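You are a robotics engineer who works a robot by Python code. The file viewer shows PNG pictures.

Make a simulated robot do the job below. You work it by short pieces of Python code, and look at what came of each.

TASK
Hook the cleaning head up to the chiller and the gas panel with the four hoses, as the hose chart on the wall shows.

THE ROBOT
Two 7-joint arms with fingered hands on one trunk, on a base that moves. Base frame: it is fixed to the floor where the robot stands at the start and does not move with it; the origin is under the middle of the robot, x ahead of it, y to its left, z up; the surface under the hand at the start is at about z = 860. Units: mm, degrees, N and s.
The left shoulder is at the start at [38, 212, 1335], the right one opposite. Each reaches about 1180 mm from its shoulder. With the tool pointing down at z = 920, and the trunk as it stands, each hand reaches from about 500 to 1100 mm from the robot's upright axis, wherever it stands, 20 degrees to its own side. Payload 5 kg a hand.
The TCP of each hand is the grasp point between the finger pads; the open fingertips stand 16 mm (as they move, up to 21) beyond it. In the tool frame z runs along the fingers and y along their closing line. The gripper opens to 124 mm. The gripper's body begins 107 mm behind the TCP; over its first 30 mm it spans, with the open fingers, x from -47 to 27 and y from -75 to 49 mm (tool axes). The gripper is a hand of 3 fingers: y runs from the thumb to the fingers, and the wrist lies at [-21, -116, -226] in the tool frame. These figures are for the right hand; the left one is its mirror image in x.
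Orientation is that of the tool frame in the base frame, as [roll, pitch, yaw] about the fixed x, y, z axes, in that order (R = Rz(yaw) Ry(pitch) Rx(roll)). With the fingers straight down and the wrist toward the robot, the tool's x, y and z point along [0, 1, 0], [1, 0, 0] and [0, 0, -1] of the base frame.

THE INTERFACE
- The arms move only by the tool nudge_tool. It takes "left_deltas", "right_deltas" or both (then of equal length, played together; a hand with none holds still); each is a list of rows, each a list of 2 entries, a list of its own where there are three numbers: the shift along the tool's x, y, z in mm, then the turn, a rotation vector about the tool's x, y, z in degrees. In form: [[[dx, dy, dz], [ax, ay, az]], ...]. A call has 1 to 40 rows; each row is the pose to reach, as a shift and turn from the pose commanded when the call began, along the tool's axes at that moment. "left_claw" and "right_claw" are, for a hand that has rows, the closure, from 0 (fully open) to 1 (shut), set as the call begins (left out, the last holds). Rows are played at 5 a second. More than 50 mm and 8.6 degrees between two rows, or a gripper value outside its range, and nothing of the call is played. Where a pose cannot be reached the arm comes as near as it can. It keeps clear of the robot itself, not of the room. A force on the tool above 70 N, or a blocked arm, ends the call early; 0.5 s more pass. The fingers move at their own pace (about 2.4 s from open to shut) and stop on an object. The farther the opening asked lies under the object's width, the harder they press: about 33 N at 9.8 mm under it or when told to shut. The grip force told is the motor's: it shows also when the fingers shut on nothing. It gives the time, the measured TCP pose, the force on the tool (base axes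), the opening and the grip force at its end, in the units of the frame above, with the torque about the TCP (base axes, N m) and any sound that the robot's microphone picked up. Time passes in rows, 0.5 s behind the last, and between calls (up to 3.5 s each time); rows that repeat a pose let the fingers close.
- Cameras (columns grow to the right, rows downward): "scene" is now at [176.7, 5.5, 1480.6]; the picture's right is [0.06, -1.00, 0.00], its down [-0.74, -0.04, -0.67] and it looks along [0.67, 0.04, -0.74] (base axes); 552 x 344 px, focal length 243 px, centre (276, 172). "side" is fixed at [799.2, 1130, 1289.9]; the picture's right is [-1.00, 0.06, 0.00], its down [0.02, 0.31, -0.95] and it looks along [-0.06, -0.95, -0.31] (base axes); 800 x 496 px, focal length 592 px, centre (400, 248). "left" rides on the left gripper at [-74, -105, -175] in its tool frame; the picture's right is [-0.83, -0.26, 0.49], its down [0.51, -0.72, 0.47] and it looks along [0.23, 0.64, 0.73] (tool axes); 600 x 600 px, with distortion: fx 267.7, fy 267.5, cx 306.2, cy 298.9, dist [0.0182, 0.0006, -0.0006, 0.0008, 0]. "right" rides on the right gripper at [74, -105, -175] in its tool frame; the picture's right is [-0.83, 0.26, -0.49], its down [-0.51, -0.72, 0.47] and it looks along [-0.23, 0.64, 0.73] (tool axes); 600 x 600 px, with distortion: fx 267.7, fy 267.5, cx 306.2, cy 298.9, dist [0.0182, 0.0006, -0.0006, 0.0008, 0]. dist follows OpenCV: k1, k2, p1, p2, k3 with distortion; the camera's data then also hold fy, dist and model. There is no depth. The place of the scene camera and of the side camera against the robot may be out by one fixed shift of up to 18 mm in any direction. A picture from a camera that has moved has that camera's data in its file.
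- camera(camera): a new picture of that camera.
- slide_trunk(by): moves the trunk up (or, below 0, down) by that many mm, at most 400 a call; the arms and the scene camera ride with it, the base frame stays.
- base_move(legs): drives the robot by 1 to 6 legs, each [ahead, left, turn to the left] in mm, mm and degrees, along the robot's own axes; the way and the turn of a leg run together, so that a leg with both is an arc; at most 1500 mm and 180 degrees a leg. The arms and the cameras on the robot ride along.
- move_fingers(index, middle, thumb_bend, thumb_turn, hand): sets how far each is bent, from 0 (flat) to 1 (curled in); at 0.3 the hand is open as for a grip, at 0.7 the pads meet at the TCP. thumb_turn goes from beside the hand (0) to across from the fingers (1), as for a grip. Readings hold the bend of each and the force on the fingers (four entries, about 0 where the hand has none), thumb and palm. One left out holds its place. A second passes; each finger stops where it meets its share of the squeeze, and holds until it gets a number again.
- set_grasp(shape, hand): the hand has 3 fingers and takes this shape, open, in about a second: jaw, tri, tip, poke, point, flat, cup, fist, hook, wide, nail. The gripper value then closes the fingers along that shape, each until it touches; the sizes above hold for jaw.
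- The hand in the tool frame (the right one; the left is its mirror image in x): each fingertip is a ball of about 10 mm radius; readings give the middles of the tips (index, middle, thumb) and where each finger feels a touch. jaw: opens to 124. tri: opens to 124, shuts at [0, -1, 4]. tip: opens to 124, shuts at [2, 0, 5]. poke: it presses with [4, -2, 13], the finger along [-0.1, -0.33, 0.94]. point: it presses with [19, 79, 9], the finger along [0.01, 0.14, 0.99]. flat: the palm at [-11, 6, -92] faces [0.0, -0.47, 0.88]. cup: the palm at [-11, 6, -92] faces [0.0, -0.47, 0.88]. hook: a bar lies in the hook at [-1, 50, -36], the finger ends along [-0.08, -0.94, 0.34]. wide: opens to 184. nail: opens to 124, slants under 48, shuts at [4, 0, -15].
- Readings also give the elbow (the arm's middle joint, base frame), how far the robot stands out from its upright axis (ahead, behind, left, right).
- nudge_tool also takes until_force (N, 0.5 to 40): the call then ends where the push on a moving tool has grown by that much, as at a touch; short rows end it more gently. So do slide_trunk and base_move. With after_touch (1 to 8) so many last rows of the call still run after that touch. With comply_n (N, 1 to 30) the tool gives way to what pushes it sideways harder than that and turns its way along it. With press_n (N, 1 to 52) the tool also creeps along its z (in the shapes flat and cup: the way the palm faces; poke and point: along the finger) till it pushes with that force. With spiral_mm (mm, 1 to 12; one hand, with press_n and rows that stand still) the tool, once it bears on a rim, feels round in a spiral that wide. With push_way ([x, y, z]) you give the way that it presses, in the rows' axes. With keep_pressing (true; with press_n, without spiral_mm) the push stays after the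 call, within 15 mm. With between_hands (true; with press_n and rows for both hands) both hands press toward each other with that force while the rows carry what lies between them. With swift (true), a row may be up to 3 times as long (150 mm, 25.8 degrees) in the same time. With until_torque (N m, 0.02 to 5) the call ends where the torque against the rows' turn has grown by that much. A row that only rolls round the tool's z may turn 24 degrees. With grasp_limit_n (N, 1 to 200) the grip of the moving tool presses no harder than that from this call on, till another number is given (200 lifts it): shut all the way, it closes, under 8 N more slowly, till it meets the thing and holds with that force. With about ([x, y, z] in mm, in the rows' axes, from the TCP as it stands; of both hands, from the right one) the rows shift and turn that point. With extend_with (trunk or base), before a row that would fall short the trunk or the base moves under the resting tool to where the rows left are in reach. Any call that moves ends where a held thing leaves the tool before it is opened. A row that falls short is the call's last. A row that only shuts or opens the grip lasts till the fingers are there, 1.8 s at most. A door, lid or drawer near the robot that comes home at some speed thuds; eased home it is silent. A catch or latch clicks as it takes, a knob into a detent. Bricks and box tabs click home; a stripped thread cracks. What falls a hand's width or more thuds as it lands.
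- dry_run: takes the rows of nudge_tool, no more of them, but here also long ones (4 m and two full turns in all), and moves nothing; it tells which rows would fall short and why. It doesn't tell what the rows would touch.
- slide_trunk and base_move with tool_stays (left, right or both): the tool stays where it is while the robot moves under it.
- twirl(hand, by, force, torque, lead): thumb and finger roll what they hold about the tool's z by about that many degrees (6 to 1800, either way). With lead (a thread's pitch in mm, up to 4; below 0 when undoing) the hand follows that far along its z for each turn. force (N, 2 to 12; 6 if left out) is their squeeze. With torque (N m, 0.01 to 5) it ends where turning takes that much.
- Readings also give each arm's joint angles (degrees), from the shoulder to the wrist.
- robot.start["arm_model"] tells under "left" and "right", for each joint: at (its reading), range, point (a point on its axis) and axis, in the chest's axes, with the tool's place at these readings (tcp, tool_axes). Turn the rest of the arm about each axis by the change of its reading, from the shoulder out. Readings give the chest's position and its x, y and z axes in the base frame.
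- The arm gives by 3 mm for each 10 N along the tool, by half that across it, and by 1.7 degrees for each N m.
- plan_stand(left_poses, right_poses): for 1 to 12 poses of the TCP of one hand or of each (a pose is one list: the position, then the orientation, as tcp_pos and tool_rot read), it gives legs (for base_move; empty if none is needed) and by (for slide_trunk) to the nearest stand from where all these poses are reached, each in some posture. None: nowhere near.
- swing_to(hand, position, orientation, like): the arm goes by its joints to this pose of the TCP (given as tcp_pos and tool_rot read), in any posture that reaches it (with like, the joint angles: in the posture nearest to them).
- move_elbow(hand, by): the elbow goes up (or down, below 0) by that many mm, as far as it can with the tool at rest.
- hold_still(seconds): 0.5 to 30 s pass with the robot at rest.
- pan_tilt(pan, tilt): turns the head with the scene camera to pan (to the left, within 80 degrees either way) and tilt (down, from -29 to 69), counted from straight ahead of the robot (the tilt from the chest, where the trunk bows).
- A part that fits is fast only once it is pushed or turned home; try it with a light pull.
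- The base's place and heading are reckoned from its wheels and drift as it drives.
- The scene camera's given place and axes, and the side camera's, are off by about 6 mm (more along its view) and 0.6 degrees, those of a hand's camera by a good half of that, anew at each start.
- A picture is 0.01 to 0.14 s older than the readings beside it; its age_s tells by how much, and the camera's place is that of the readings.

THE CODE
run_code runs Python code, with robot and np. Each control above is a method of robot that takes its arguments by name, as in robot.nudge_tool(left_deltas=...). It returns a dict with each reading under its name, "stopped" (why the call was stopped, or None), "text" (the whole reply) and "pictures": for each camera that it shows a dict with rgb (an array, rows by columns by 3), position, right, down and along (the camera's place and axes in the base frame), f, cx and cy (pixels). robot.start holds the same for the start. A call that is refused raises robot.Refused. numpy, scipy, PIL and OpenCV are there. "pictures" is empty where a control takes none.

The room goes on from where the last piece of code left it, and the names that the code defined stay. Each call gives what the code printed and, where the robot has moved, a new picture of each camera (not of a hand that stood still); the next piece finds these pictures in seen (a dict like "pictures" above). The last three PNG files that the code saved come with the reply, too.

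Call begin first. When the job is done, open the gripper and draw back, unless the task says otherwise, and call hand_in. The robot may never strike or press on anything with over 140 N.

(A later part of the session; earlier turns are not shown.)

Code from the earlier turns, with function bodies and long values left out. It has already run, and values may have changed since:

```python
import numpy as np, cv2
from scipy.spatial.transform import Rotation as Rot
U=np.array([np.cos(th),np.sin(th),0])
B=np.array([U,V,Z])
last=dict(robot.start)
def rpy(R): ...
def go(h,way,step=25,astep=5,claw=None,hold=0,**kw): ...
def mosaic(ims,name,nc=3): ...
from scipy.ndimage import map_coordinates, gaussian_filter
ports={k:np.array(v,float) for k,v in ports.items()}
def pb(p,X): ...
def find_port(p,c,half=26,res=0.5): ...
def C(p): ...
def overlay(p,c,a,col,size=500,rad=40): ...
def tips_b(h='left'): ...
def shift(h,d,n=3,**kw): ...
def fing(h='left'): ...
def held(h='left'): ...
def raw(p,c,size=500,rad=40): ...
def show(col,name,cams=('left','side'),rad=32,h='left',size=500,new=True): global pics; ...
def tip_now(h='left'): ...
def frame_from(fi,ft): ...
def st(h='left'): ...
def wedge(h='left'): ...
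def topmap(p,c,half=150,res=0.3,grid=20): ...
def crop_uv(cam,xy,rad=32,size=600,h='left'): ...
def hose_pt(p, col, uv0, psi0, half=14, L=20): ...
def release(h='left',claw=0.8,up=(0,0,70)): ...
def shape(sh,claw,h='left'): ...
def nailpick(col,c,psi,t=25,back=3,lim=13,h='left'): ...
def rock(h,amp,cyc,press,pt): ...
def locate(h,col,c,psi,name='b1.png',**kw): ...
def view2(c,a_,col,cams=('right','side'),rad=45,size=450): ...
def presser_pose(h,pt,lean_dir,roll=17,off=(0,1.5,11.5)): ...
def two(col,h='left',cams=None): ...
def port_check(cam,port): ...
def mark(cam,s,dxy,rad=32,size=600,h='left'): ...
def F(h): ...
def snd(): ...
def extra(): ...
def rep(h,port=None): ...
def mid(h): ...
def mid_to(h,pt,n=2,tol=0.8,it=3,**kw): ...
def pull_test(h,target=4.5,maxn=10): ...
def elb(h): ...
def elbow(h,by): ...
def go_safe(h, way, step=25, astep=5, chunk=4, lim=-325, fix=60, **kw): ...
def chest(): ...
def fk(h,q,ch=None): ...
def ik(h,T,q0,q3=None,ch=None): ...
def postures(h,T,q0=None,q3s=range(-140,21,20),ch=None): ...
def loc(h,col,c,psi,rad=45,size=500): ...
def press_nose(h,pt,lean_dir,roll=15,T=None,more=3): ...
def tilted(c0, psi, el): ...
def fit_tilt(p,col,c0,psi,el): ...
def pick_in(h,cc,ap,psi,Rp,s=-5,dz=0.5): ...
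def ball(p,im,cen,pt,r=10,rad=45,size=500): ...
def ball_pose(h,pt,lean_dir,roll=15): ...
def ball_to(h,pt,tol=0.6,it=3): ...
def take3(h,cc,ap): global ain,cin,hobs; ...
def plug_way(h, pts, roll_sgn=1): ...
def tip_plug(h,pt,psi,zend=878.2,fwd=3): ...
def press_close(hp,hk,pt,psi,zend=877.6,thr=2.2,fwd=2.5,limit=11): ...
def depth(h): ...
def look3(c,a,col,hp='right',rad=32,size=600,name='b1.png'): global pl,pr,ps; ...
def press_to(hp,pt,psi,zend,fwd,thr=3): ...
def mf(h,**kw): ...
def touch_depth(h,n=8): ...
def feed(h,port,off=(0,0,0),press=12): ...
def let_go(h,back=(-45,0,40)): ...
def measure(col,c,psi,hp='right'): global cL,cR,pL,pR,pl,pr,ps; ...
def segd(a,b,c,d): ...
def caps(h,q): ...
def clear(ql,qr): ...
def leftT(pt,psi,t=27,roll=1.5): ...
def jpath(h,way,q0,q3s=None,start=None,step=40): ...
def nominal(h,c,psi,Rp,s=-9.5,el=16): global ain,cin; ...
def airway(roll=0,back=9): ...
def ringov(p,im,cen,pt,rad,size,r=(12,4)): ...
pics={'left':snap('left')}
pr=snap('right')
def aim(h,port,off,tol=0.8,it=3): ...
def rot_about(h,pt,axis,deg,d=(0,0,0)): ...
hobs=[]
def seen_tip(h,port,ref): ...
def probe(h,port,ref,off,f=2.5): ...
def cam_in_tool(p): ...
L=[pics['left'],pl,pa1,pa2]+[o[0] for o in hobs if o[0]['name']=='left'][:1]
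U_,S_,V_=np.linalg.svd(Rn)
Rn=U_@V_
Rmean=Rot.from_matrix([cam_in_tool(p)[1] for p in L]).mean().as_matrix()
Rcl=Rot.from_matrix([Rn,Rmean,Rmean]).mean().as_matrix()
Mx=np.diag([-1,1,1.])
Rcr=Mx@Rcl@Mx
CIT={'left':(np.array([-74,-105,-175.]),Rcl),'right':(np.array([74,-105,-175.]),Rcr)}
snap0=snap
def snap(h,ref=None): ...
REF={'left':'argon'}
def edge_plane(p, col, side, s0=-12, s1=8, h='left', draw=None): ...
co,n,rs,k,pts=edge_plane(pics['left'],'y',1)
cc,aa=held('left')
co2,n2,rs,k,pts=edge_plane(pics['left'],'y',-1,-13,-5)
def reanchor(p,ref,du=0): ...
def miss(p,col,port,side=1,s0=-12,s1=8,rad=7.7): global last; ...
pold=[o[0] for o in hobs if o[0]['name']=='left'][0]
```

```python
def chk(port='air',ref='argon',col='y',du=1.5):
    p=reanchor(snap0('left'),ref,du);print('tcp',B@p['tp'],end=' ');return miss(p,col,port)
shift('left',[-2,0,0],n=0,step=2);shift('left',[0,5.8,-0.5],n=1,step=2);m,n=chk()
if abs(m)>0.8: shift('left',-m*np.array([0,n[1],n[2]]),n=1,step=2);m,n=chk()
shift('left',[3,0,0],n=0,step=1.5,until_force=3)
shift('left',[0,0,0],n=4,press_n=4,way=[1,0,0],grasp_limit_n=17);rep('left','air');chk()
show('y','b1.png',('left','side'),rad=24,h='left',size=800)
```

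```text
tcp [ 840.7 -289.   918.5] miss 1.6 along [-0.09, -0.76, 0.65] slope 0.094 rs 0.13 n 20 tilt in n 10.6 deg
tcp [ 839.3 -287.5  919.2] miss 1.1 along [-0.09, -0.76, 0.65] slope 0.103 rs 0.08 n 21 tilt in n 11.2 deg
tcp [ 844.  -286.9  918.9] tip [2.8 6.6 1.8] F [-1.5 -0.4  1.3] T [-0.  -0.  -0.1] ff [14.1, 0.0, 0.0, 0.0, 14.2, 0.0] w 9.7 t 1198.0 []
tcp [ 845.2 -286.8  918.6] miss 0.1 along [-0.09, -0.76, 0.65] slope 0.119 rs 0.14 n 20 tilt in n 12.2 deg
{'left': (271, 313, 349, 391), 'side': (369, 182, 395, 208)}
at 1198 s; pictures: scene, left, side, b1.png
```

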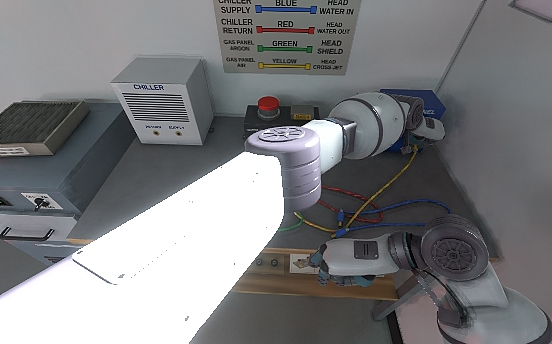

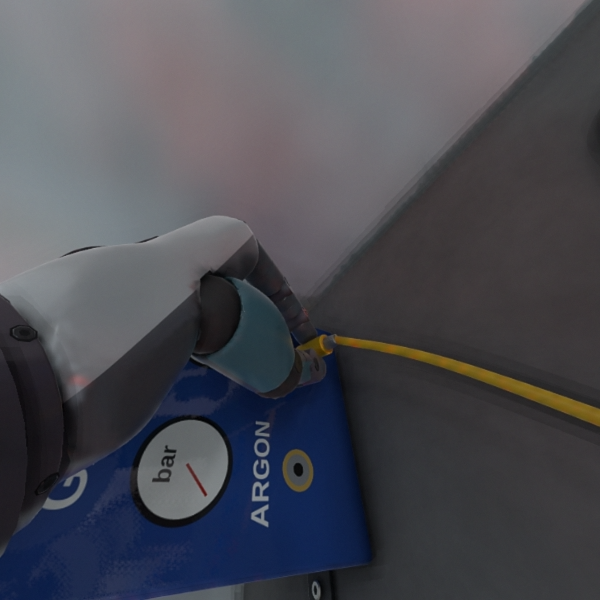

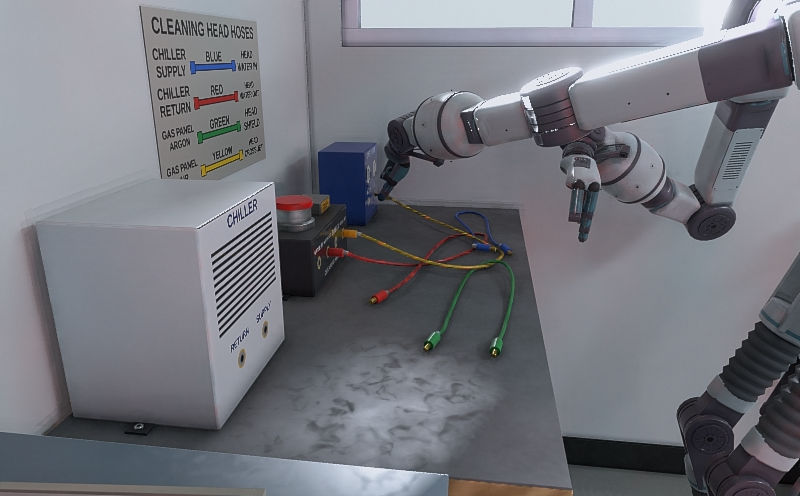

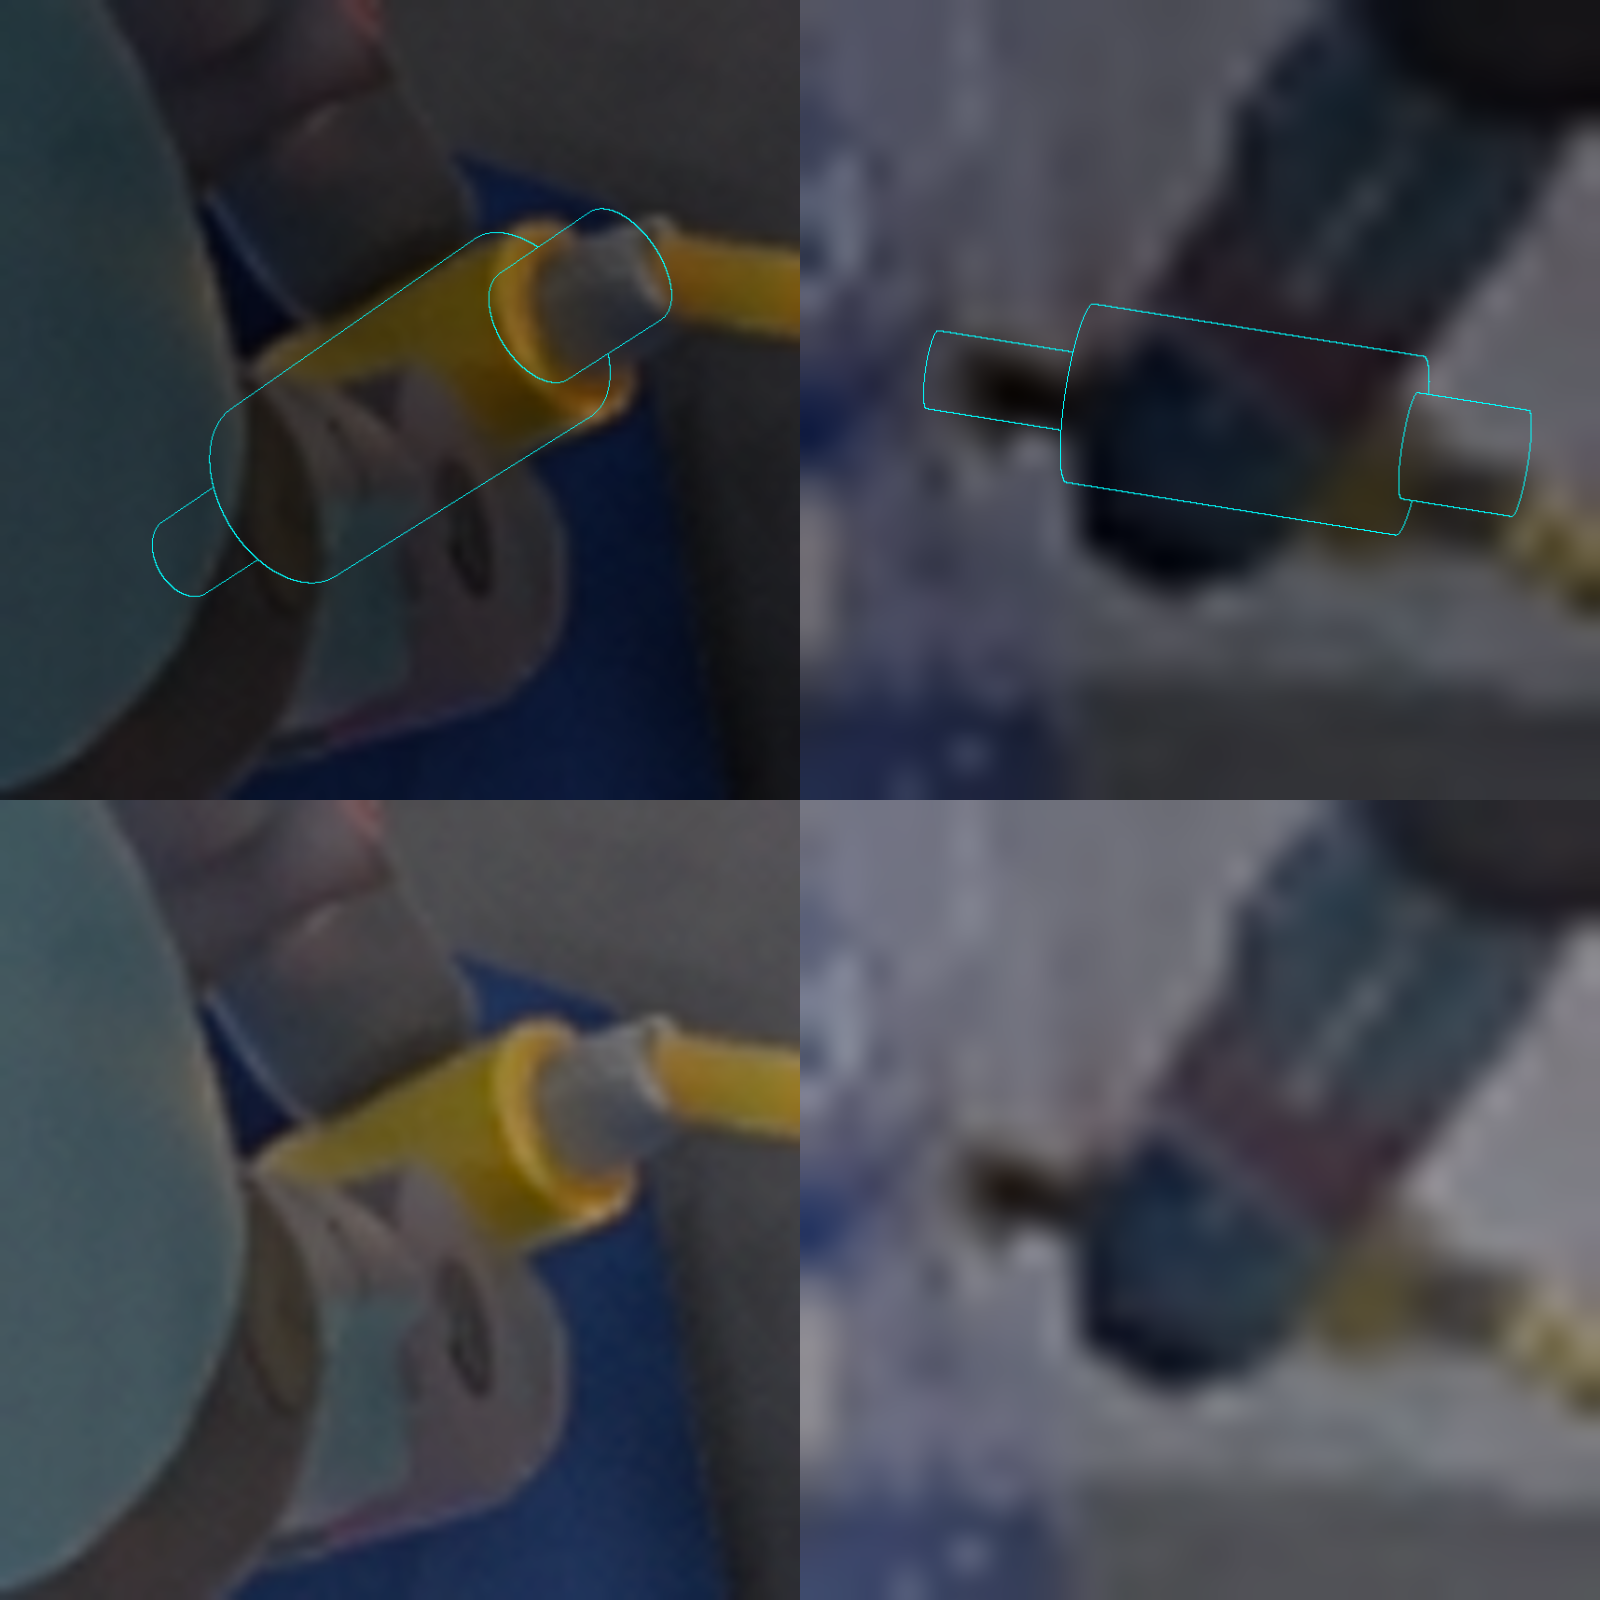

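```python
shift('left',[0,-4.5,6.5],n=2,step=1.3,press_n=4.5,way=[1,0,0]);rep('left','air');chk();st('left')
show('y','b1.png',('left','side'),rad=24,h='left',size=800)
```

```text
tcp [ 845.2 -290.5  921.6] tip [4.  3.1 4.5] F [-2.7  3.9 -2.1] T [0.  0.1 0. ] ff [13.1, 0.0, 0.0, 0.0, 16.3, 0.0] w 10.3 t 1200.0 []
tcp [ 847.  -289.7  923.4] miss 0.5 along [-0.09, -0.76, 0.64] slope -0.007 rs 0.30 n 20 tilt in n 4.8 deg
left uvz [ 845.2 -290.5  921.6] F [-2.7  3.9 -2.1] w 10.3 gf 17.0 elb [ 440.  153. 1198.] j [88, -21, -82, 26, 86, -30, -55] t 1200.0
{'left': (271, 313, 349, 391), 'side': (369, 180, 395, 206)}
at 1200 s; pictures: scene, left, side, b1.png
```

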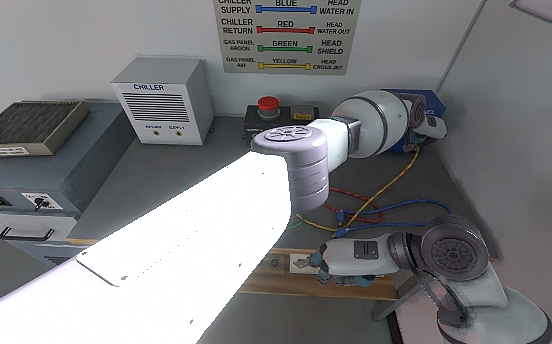

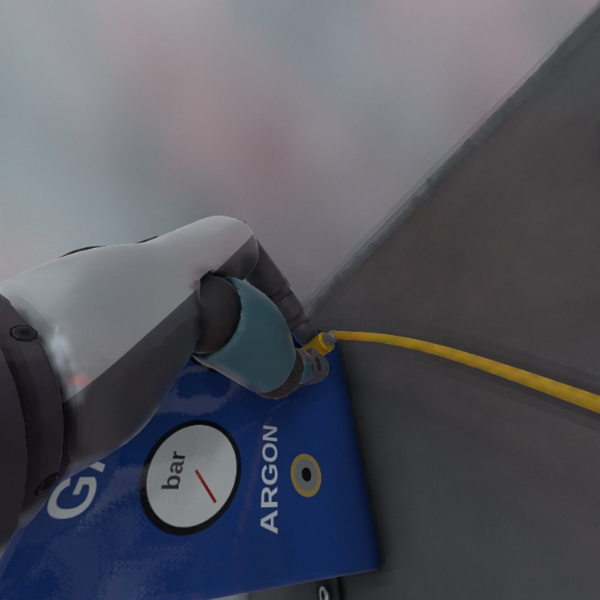

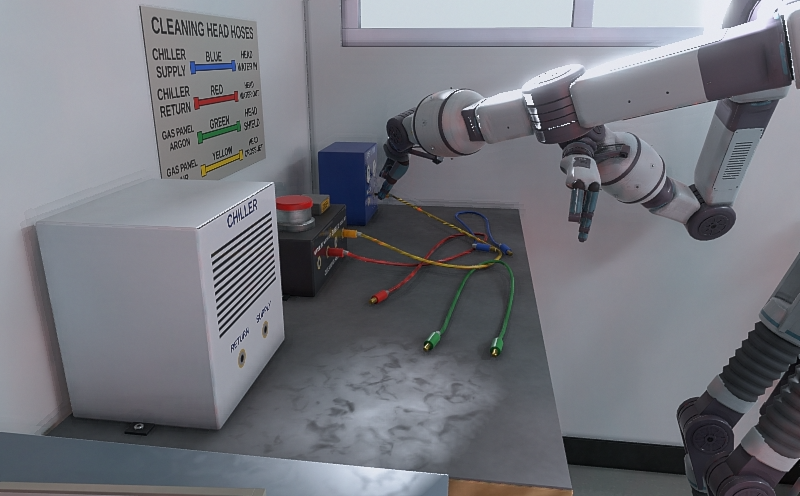

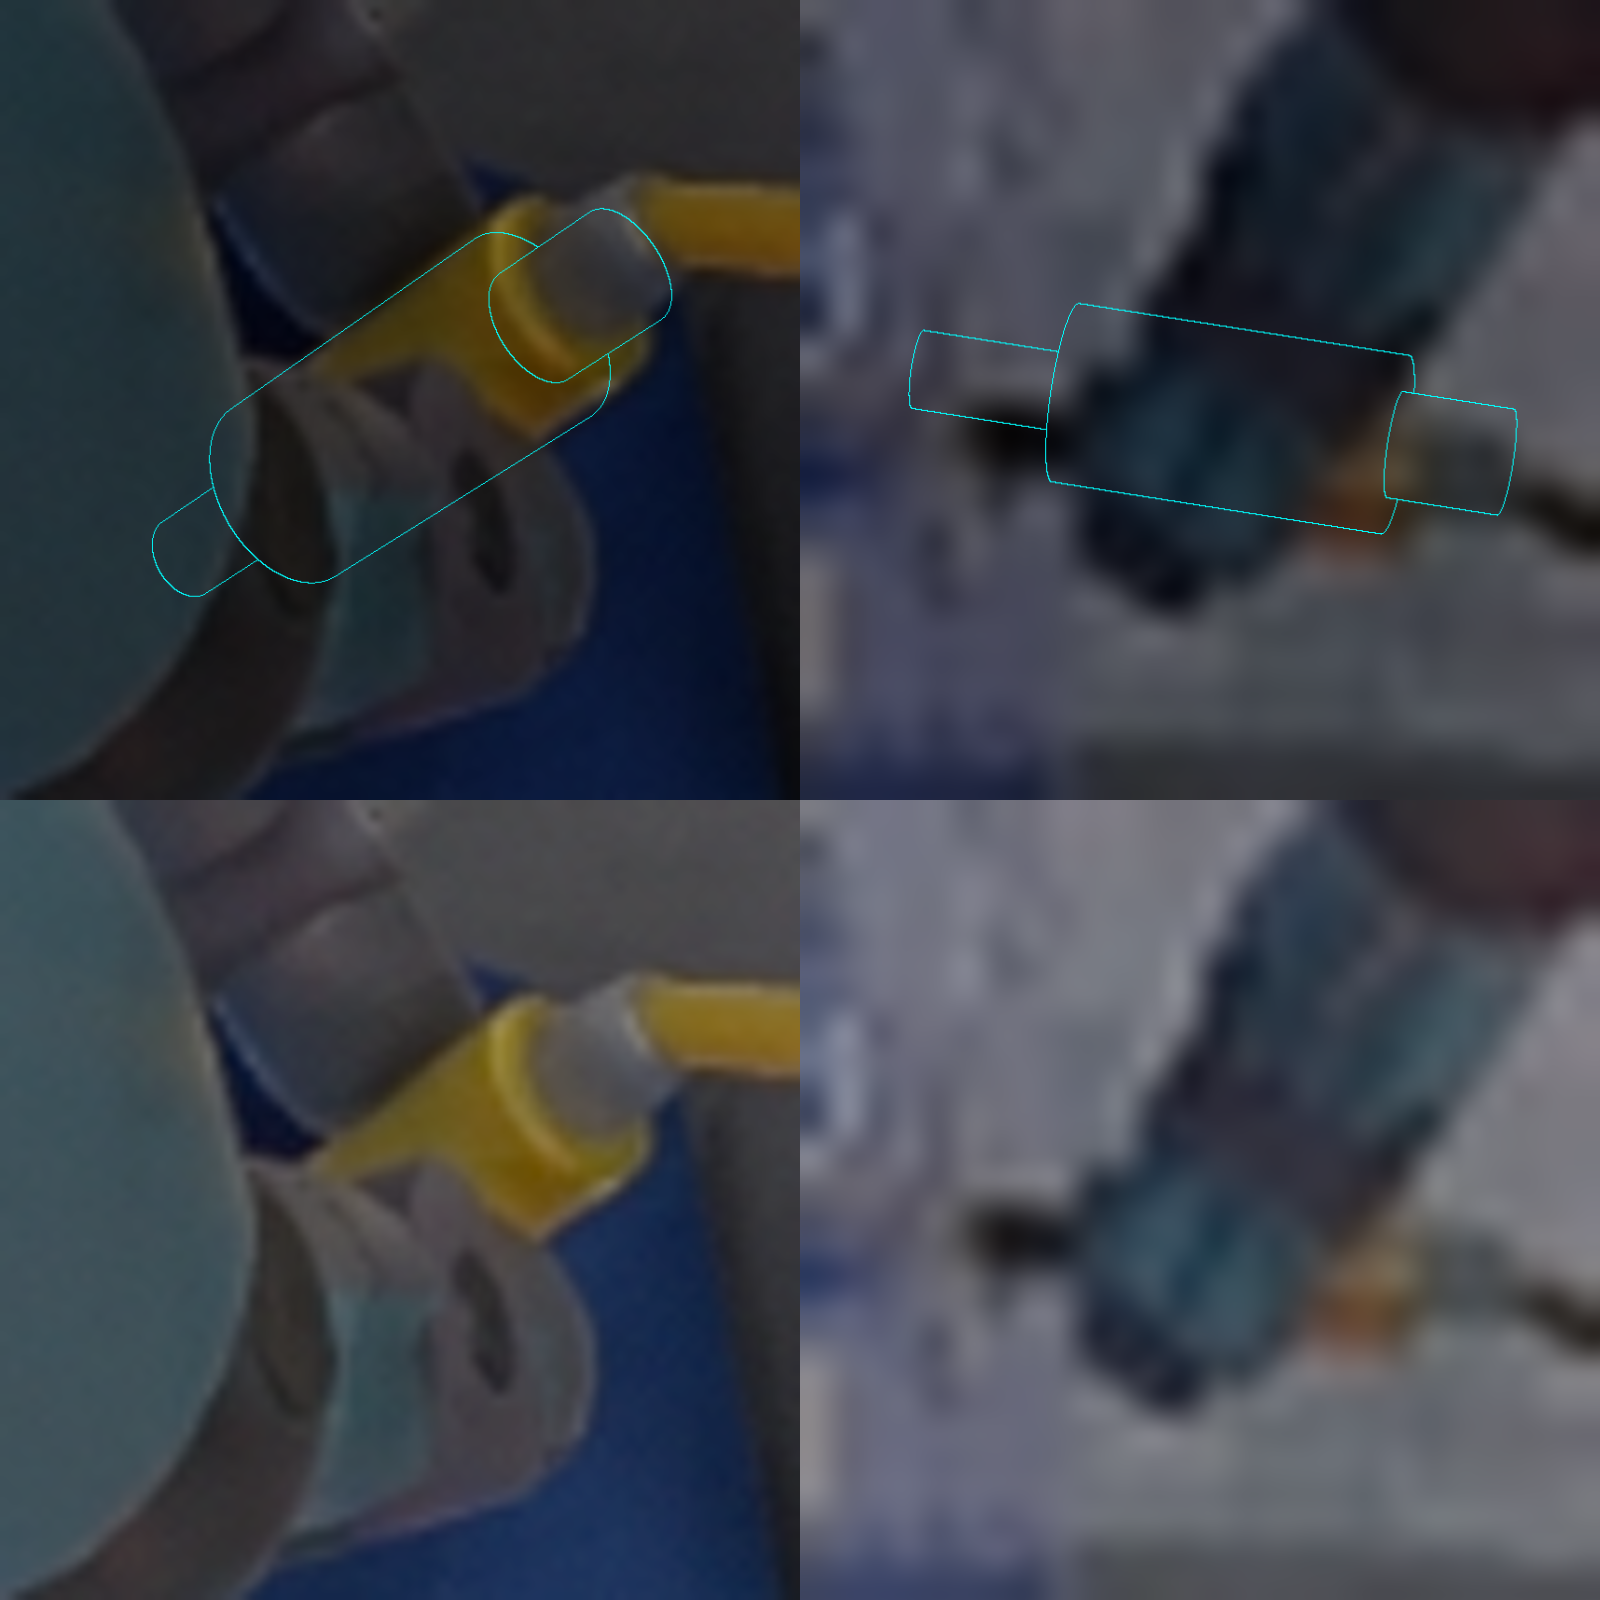

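```python
shift('left',[0,0.8,0],n=5,press_n=10,way=[1,0,0],grasp_limit_n=22);rep('left','air');chk();st('left');fing('left')
show('y','b1.png',('left','side'),rad=24,h='left',size=800)
```

```text
tcp [ 850.8 -290.1  922.9] tip [9.6 3.5 5.7] F [-7.5  2.9 -1.1] T [ 0.   0.1 -0. ] ff [16.8, 0.1, 0.1, 0.1, 20.2, 0.1] w 9.8 t 1201.6 []
tcp [ 852.6 -289.5  923.8] miss 0.9 along [-0.09, -0.76, 0.64] slope 0.031 rs 0.33 n 18 tilt in n 6.9 deg
left uvz [ 850.8 -290.1  922.9] F [-7.5  2.9 -1.1] w 9.8 gf 21.8 elb [ 438.  145. 1201.] j [88, -23, -80, 23, 88, -31, -59] t 1201.6
tips [[-3.8, 15.7, 4.7], [12.5, -1.7, -71.5], [0.0, -12.8, 4.3]] ff [16.8, 0.1, 0.1, 0.1, 20.2, 0.1] w 9.8 gf 21.8 []
{'left': (271, 313, 349, 391), 'side': (367, 179, 393, 205)}
at 1202 s; pictures: scene, left, side, b1.png
```

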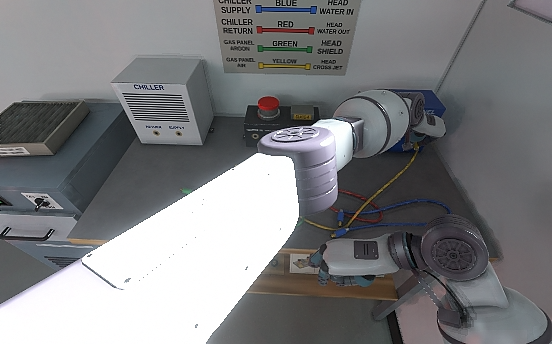

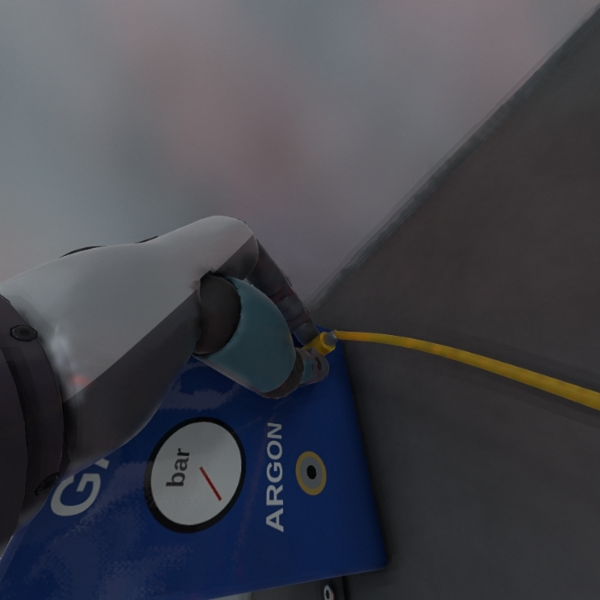

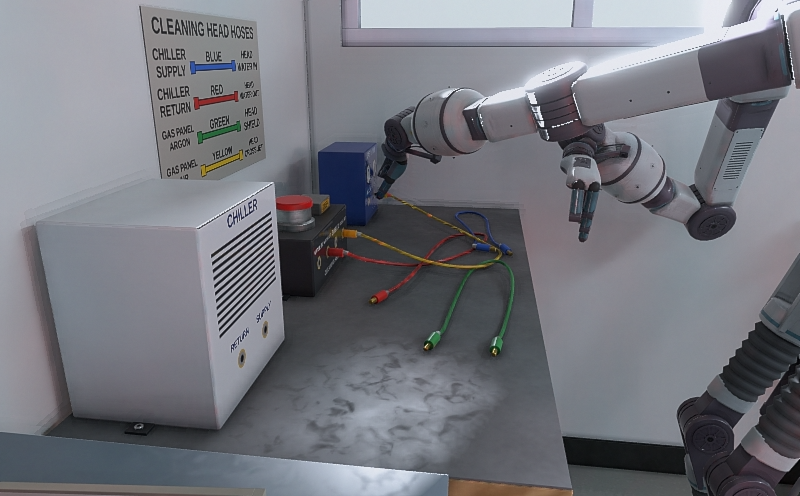

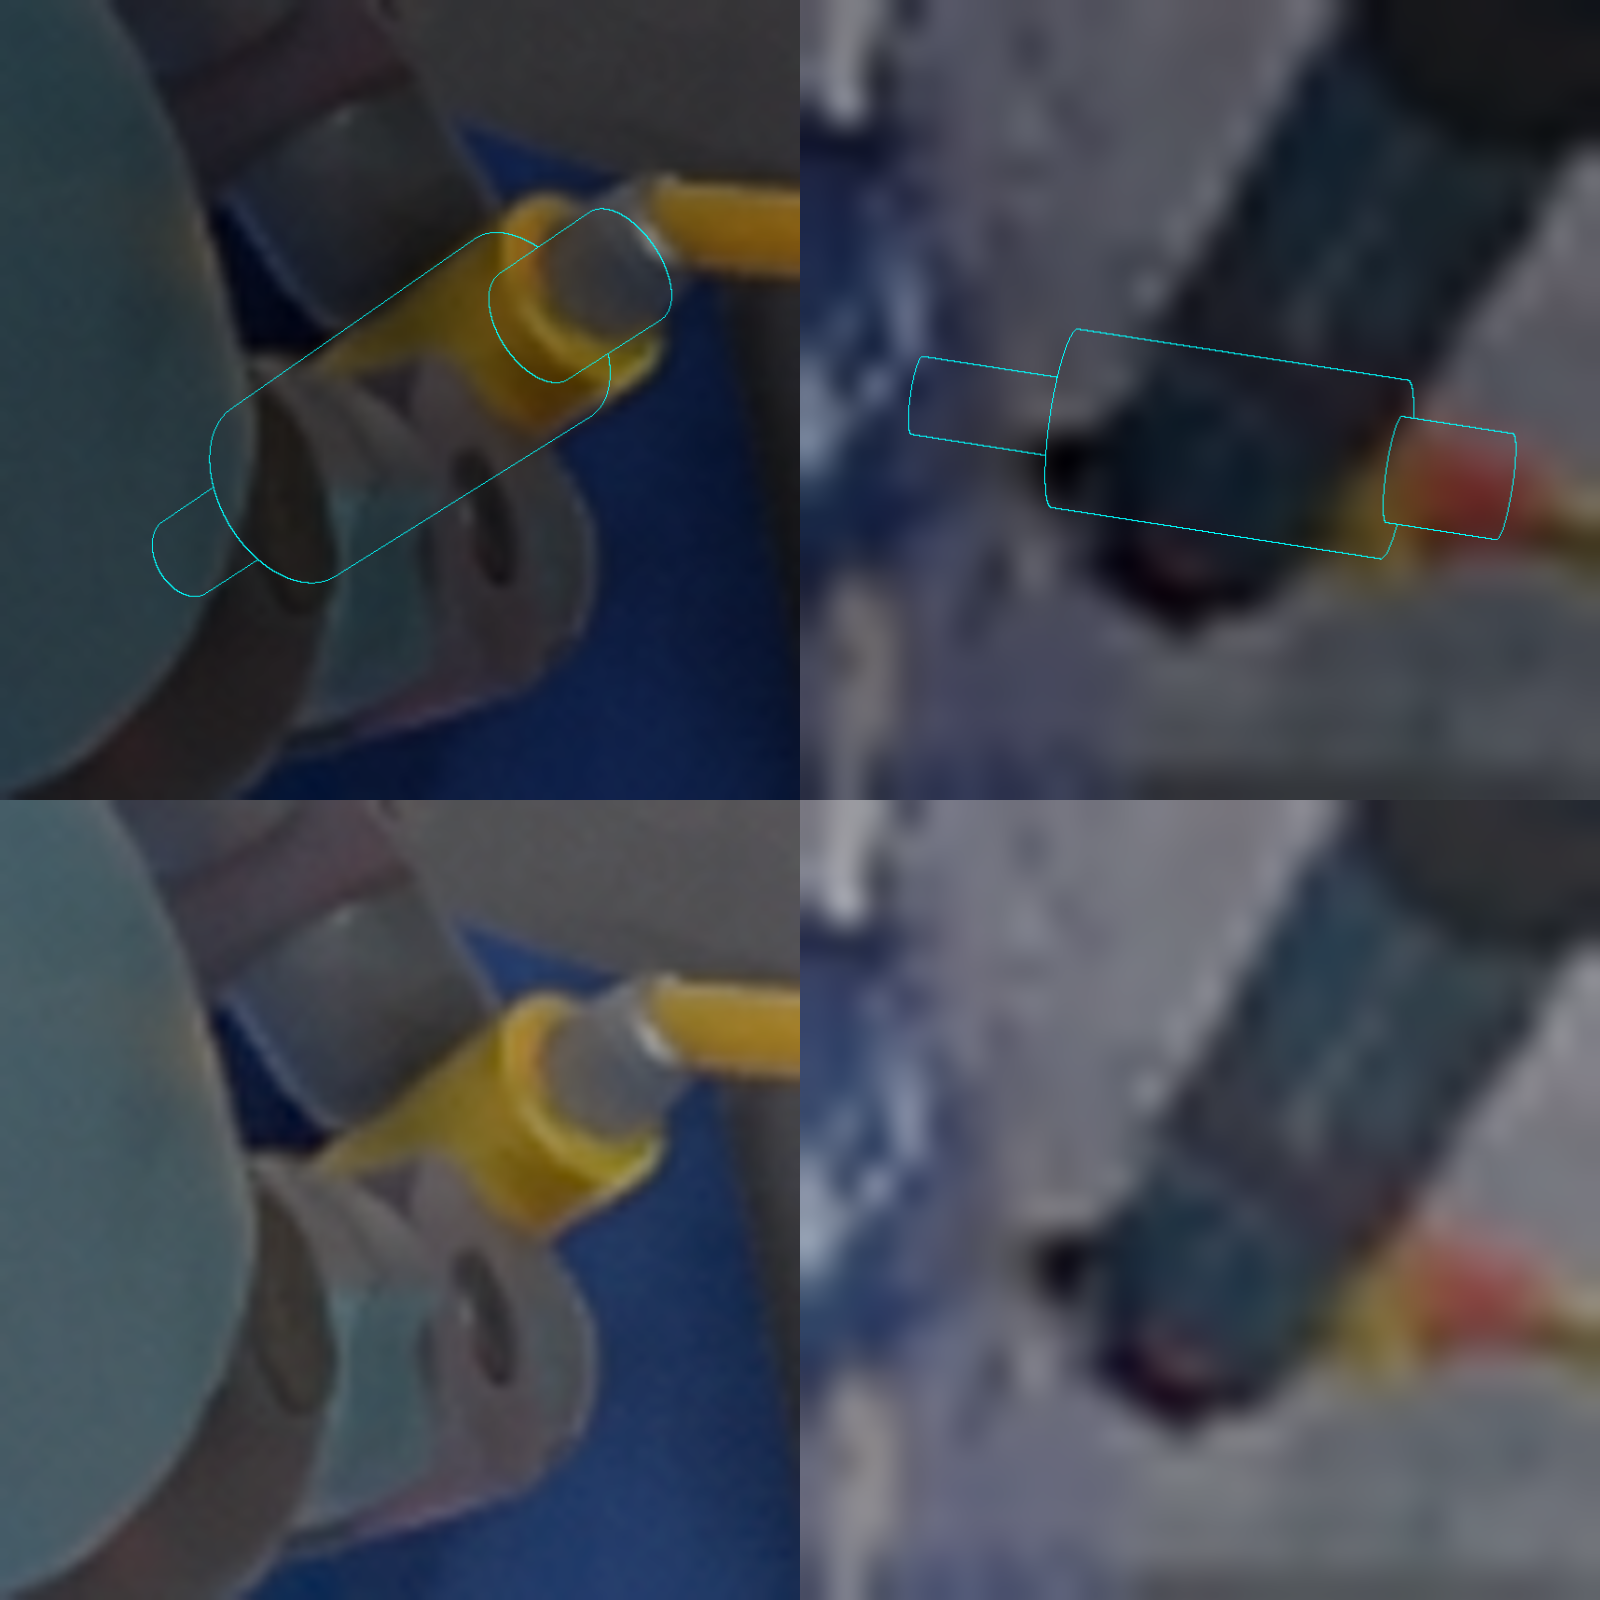

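```python
pm=mid('left');pm[1:]=ports['air'][1:]
T=rot_about('left',pm,np.array([1.,0,0]),-9,np.array([-1.5,1.0,-0.5]))
go('left',[T],step=3,astep=2,hold=1);rep('left','air');st('left')
shift('left',[0,0,0],n=5,press_n=12,way=[1,0,0]);rep('left','air');st('left');fing('left')
show('y','b1.png',('left','side'),rad=24,h='left',size=700)
```

```text
tcp [ 850.5 -289.5  923.4] tip [9.3 3.6 6.5] F [-2.5 -0.2  0. ] T [-0.  0.  0.] ff [19.7, 0.1, 0.0, 0.1, 19.4, 0.0] w 9.7 t 1202.9 []
left uvz [ 850.5 -289.5  923.4] F [-2.5 -0.2  0. ] w 9.7 gf 22.5 elb [ 447.  183. 1172.] j [84, -17, -78, 31, 94, -25, -63] t 1202.9
tcp [ 851.8 -288.   921.6] tip [10.6  5.   4.6] F [-11.7   3.    0.8] T [ 0.   0.1 -0. ] ff [19.3, 0.0, 0.0, 0.1, 21.8, 0.0] w 9.8 t 1204.2 []
left uvz [ 851.8 -288.   921.6] F [-11.7   3.    0.8] w 9.8 gf 22.4 elb [ 445.  179. 1173.] j [84, -18, -77, 29, 95, -25, -66] t 1204.2
tips [[-5.5, 15.4, 4.5], [12.5, -1.7, -71.5], [-1.3, -12.7, 3.4]] ff [19.3, 0.0, 0.0, 0.1, 21.8, 0.0] w 9.8 gf 22.4 ['left_touch: [[-3.5, 9.7, 5.7], -, [-3.8, -5.2, 4.8]]']
{'left': (271, 313, 349, 391), 'side': (367, 179, 393, 205)}
at 1204 s; pictures: scene, left, side, b1.png
```

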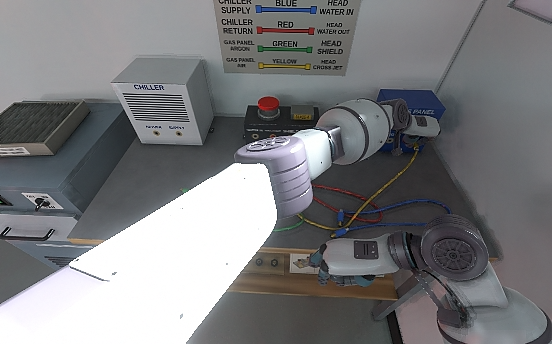

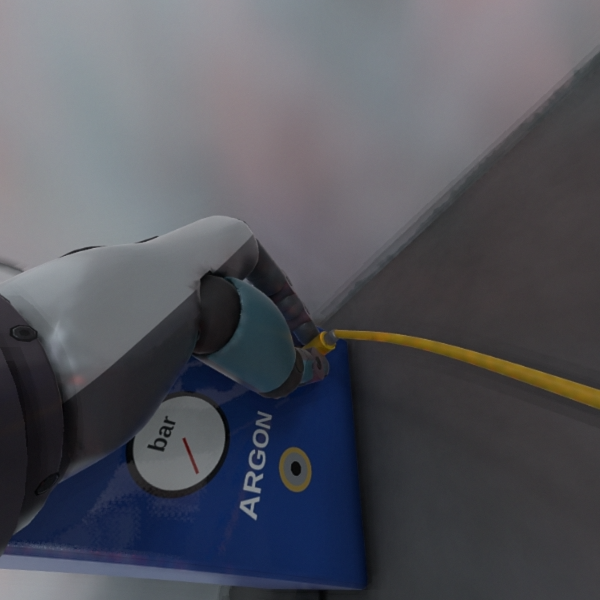

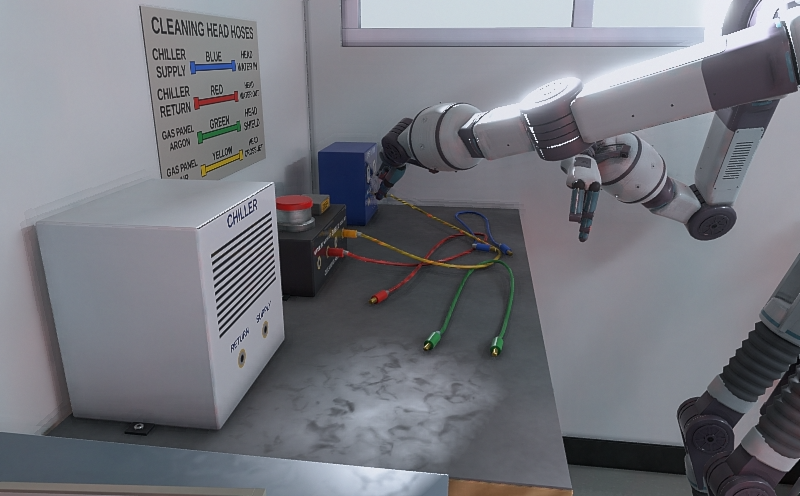

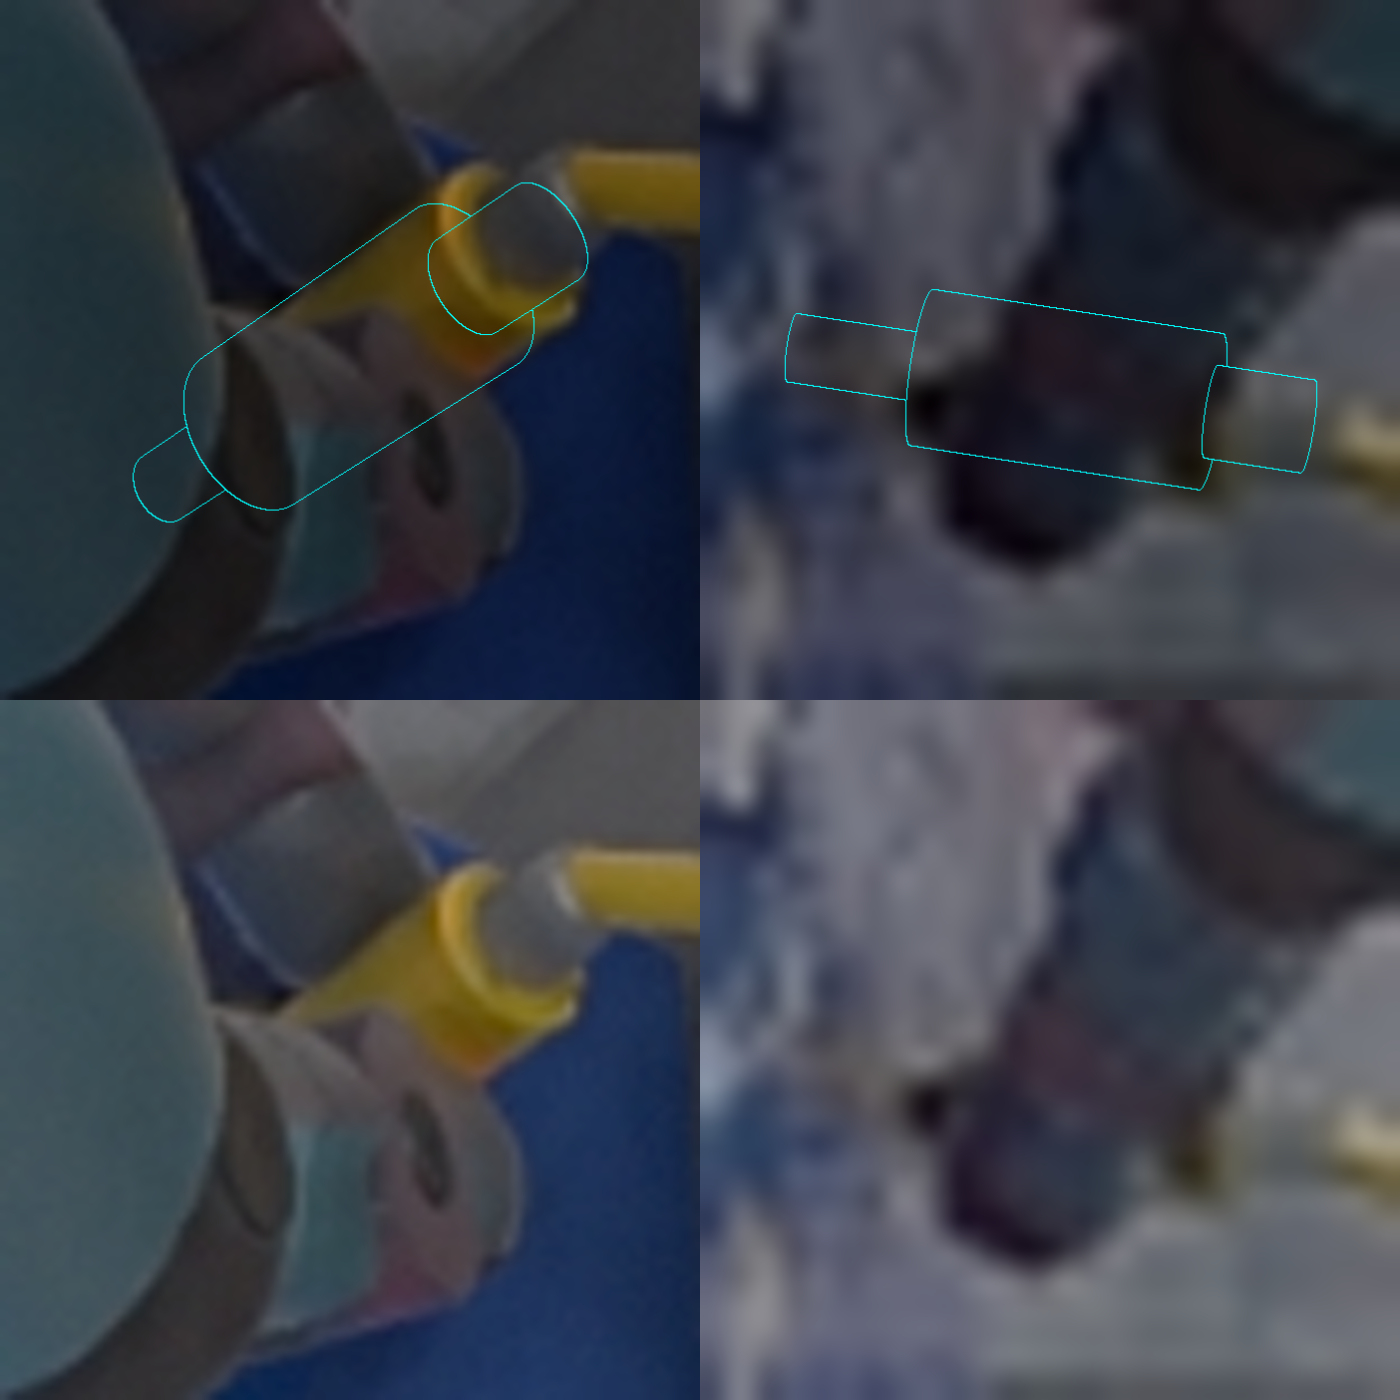

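```python
shift('left',[-3,0.8,0],n=0,step=2);print(F('left'),mid('left')-ports['air'])
shift('left',[0,0,0],n=3,claw=0.8);print(F('left'),mid('left')-ports['air']);m0=mid('left')
T=rot_about('left',m0,np.array([0,-1.,0]),9,np.array([-9,0,-1.5]))
go('left',[T],step=3,astep=2,hold=1,until_force=5);st('left');print(mid('left')-ports['air'],tips_b('left')[[0,2]]-ports['air'])
def ov_port(port,col,din,cams,rad=28,size=700,name='b1.png'):
    global pics
    pics={k:snap(k) for k in cams};cc=ports[port]+[din-28.5,0,0]
    mosaic([overlay(pics[k],cc,U,col,size,rad) for k in cams]+[raw(pics[k],cc,size,rad) for k in cams],name,len(cams))
ov_port('air','y',8,('left','side'));print(mid('left')-ports['air'])
```

```text
[-5.5 -0.2  0.3] [-20.4   3.2   3.3]
[-0.1 -0.5  1.4] [-19.1   5.1   3.5]
left uvz [ 843.  -288.1  920.7] F [-0.1 -1.   0.3] w 25.0 gf 0.1 elb [ 466.  224. 1174.] j [87, -12, -92, 43, 81, -12, -43] t 1209.1
[-25.7   5.3   2.3] [[-25.2 -16.3   8.7]
 [-26.2  26.9  -4.1]]
[-25.6   7.    4.2]
at 1209 s; pictures: scene, left, side, b1.png
```

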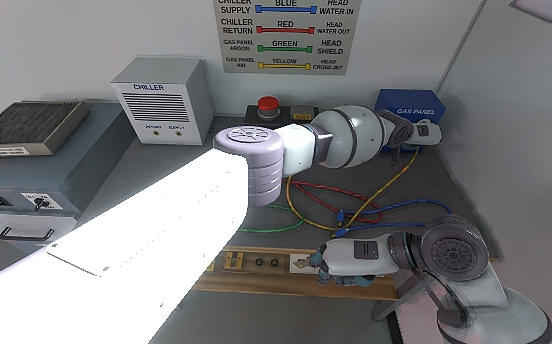

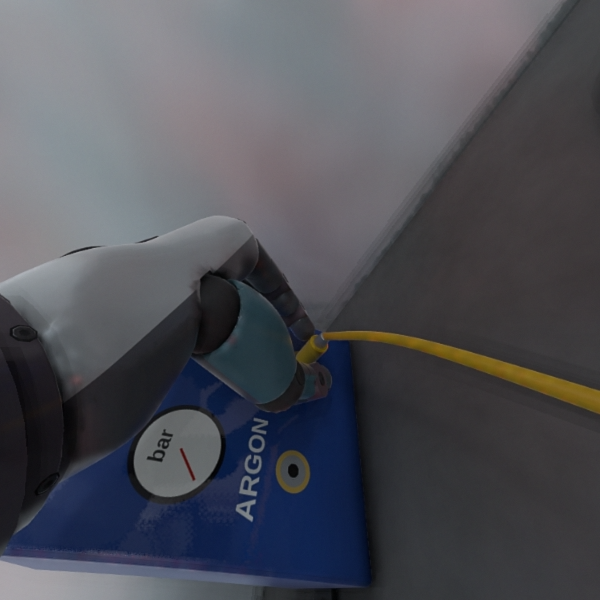

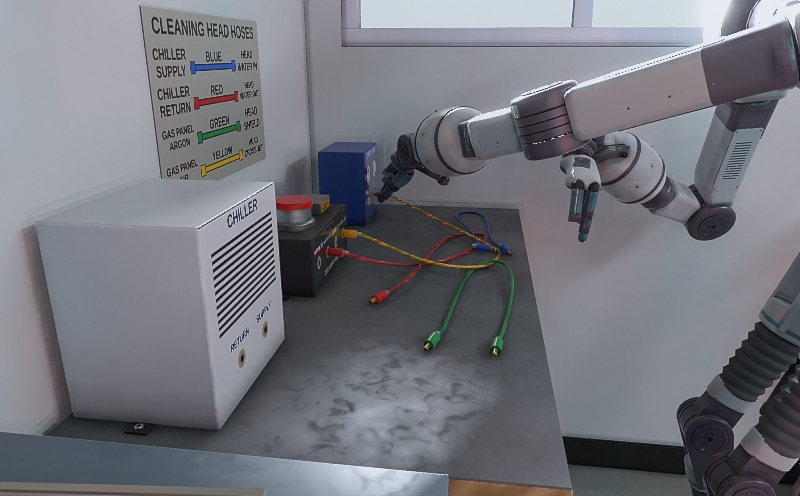

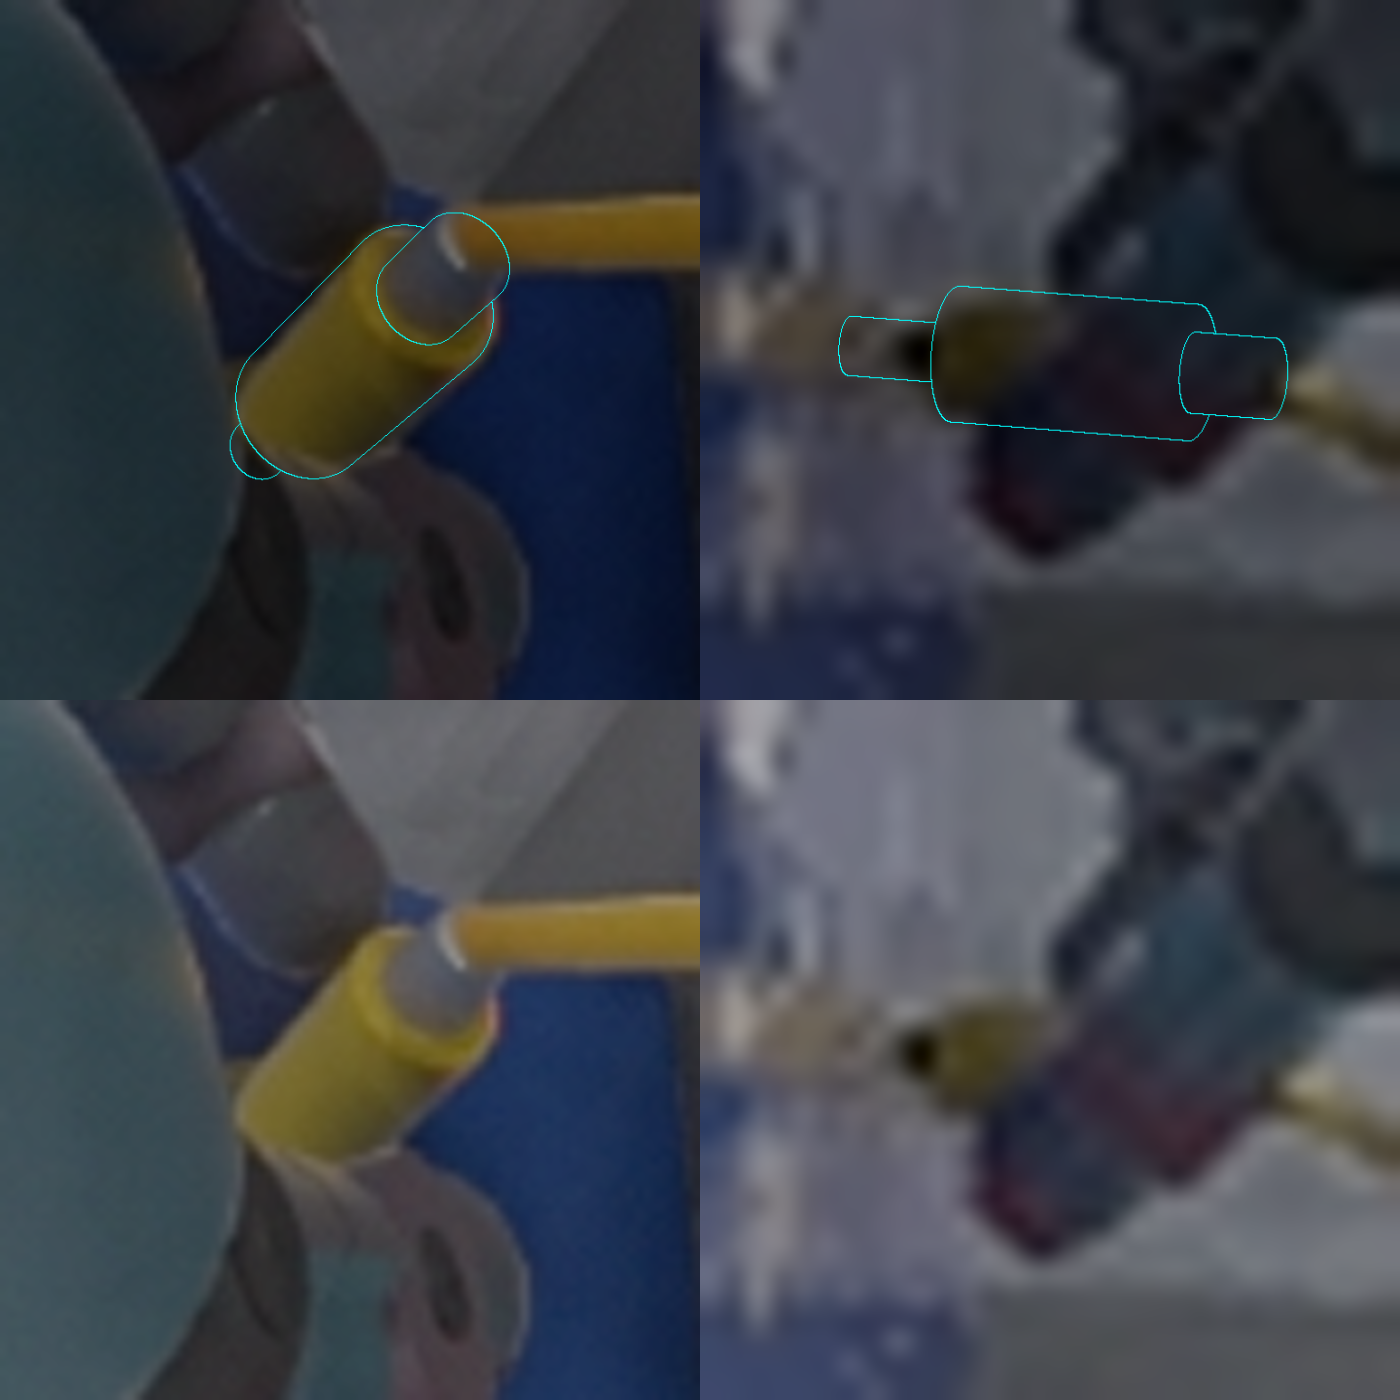

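```python
shift('left',[-3.5,-5.0,-3.3],n=1,step=2,until_force=4);print(mid('left')-ports['air'],F('left'))
shift('left',[0,0,0],n=4,claw=1.0,grasp_limit_n=200);fing('left');print(F('left'),mid('left')-ports['air'])
ov_port('air','y',8,('left','side'))
```

```text
[-29.3   2.4  -0.1] [-0.1 -0.2  0.1]
tips [[-3.2, 13.5, 5.1], [12.4, -2.9, -70.8], [0.0, -15.1, 2.4]] ff [29.7, 0.0, 0.0, 0.0, 31.2, 0.0] w 10.3 gf 32.7 ['left_touch: [[-1.8, 9.0, 3.3], -, [0.0, -7.9, 3.6]]']
[-0.4  0.3  0.8] [-30.2   3.    0.3]
at 1212 s; pictures: scene, left, side, b1.png
```

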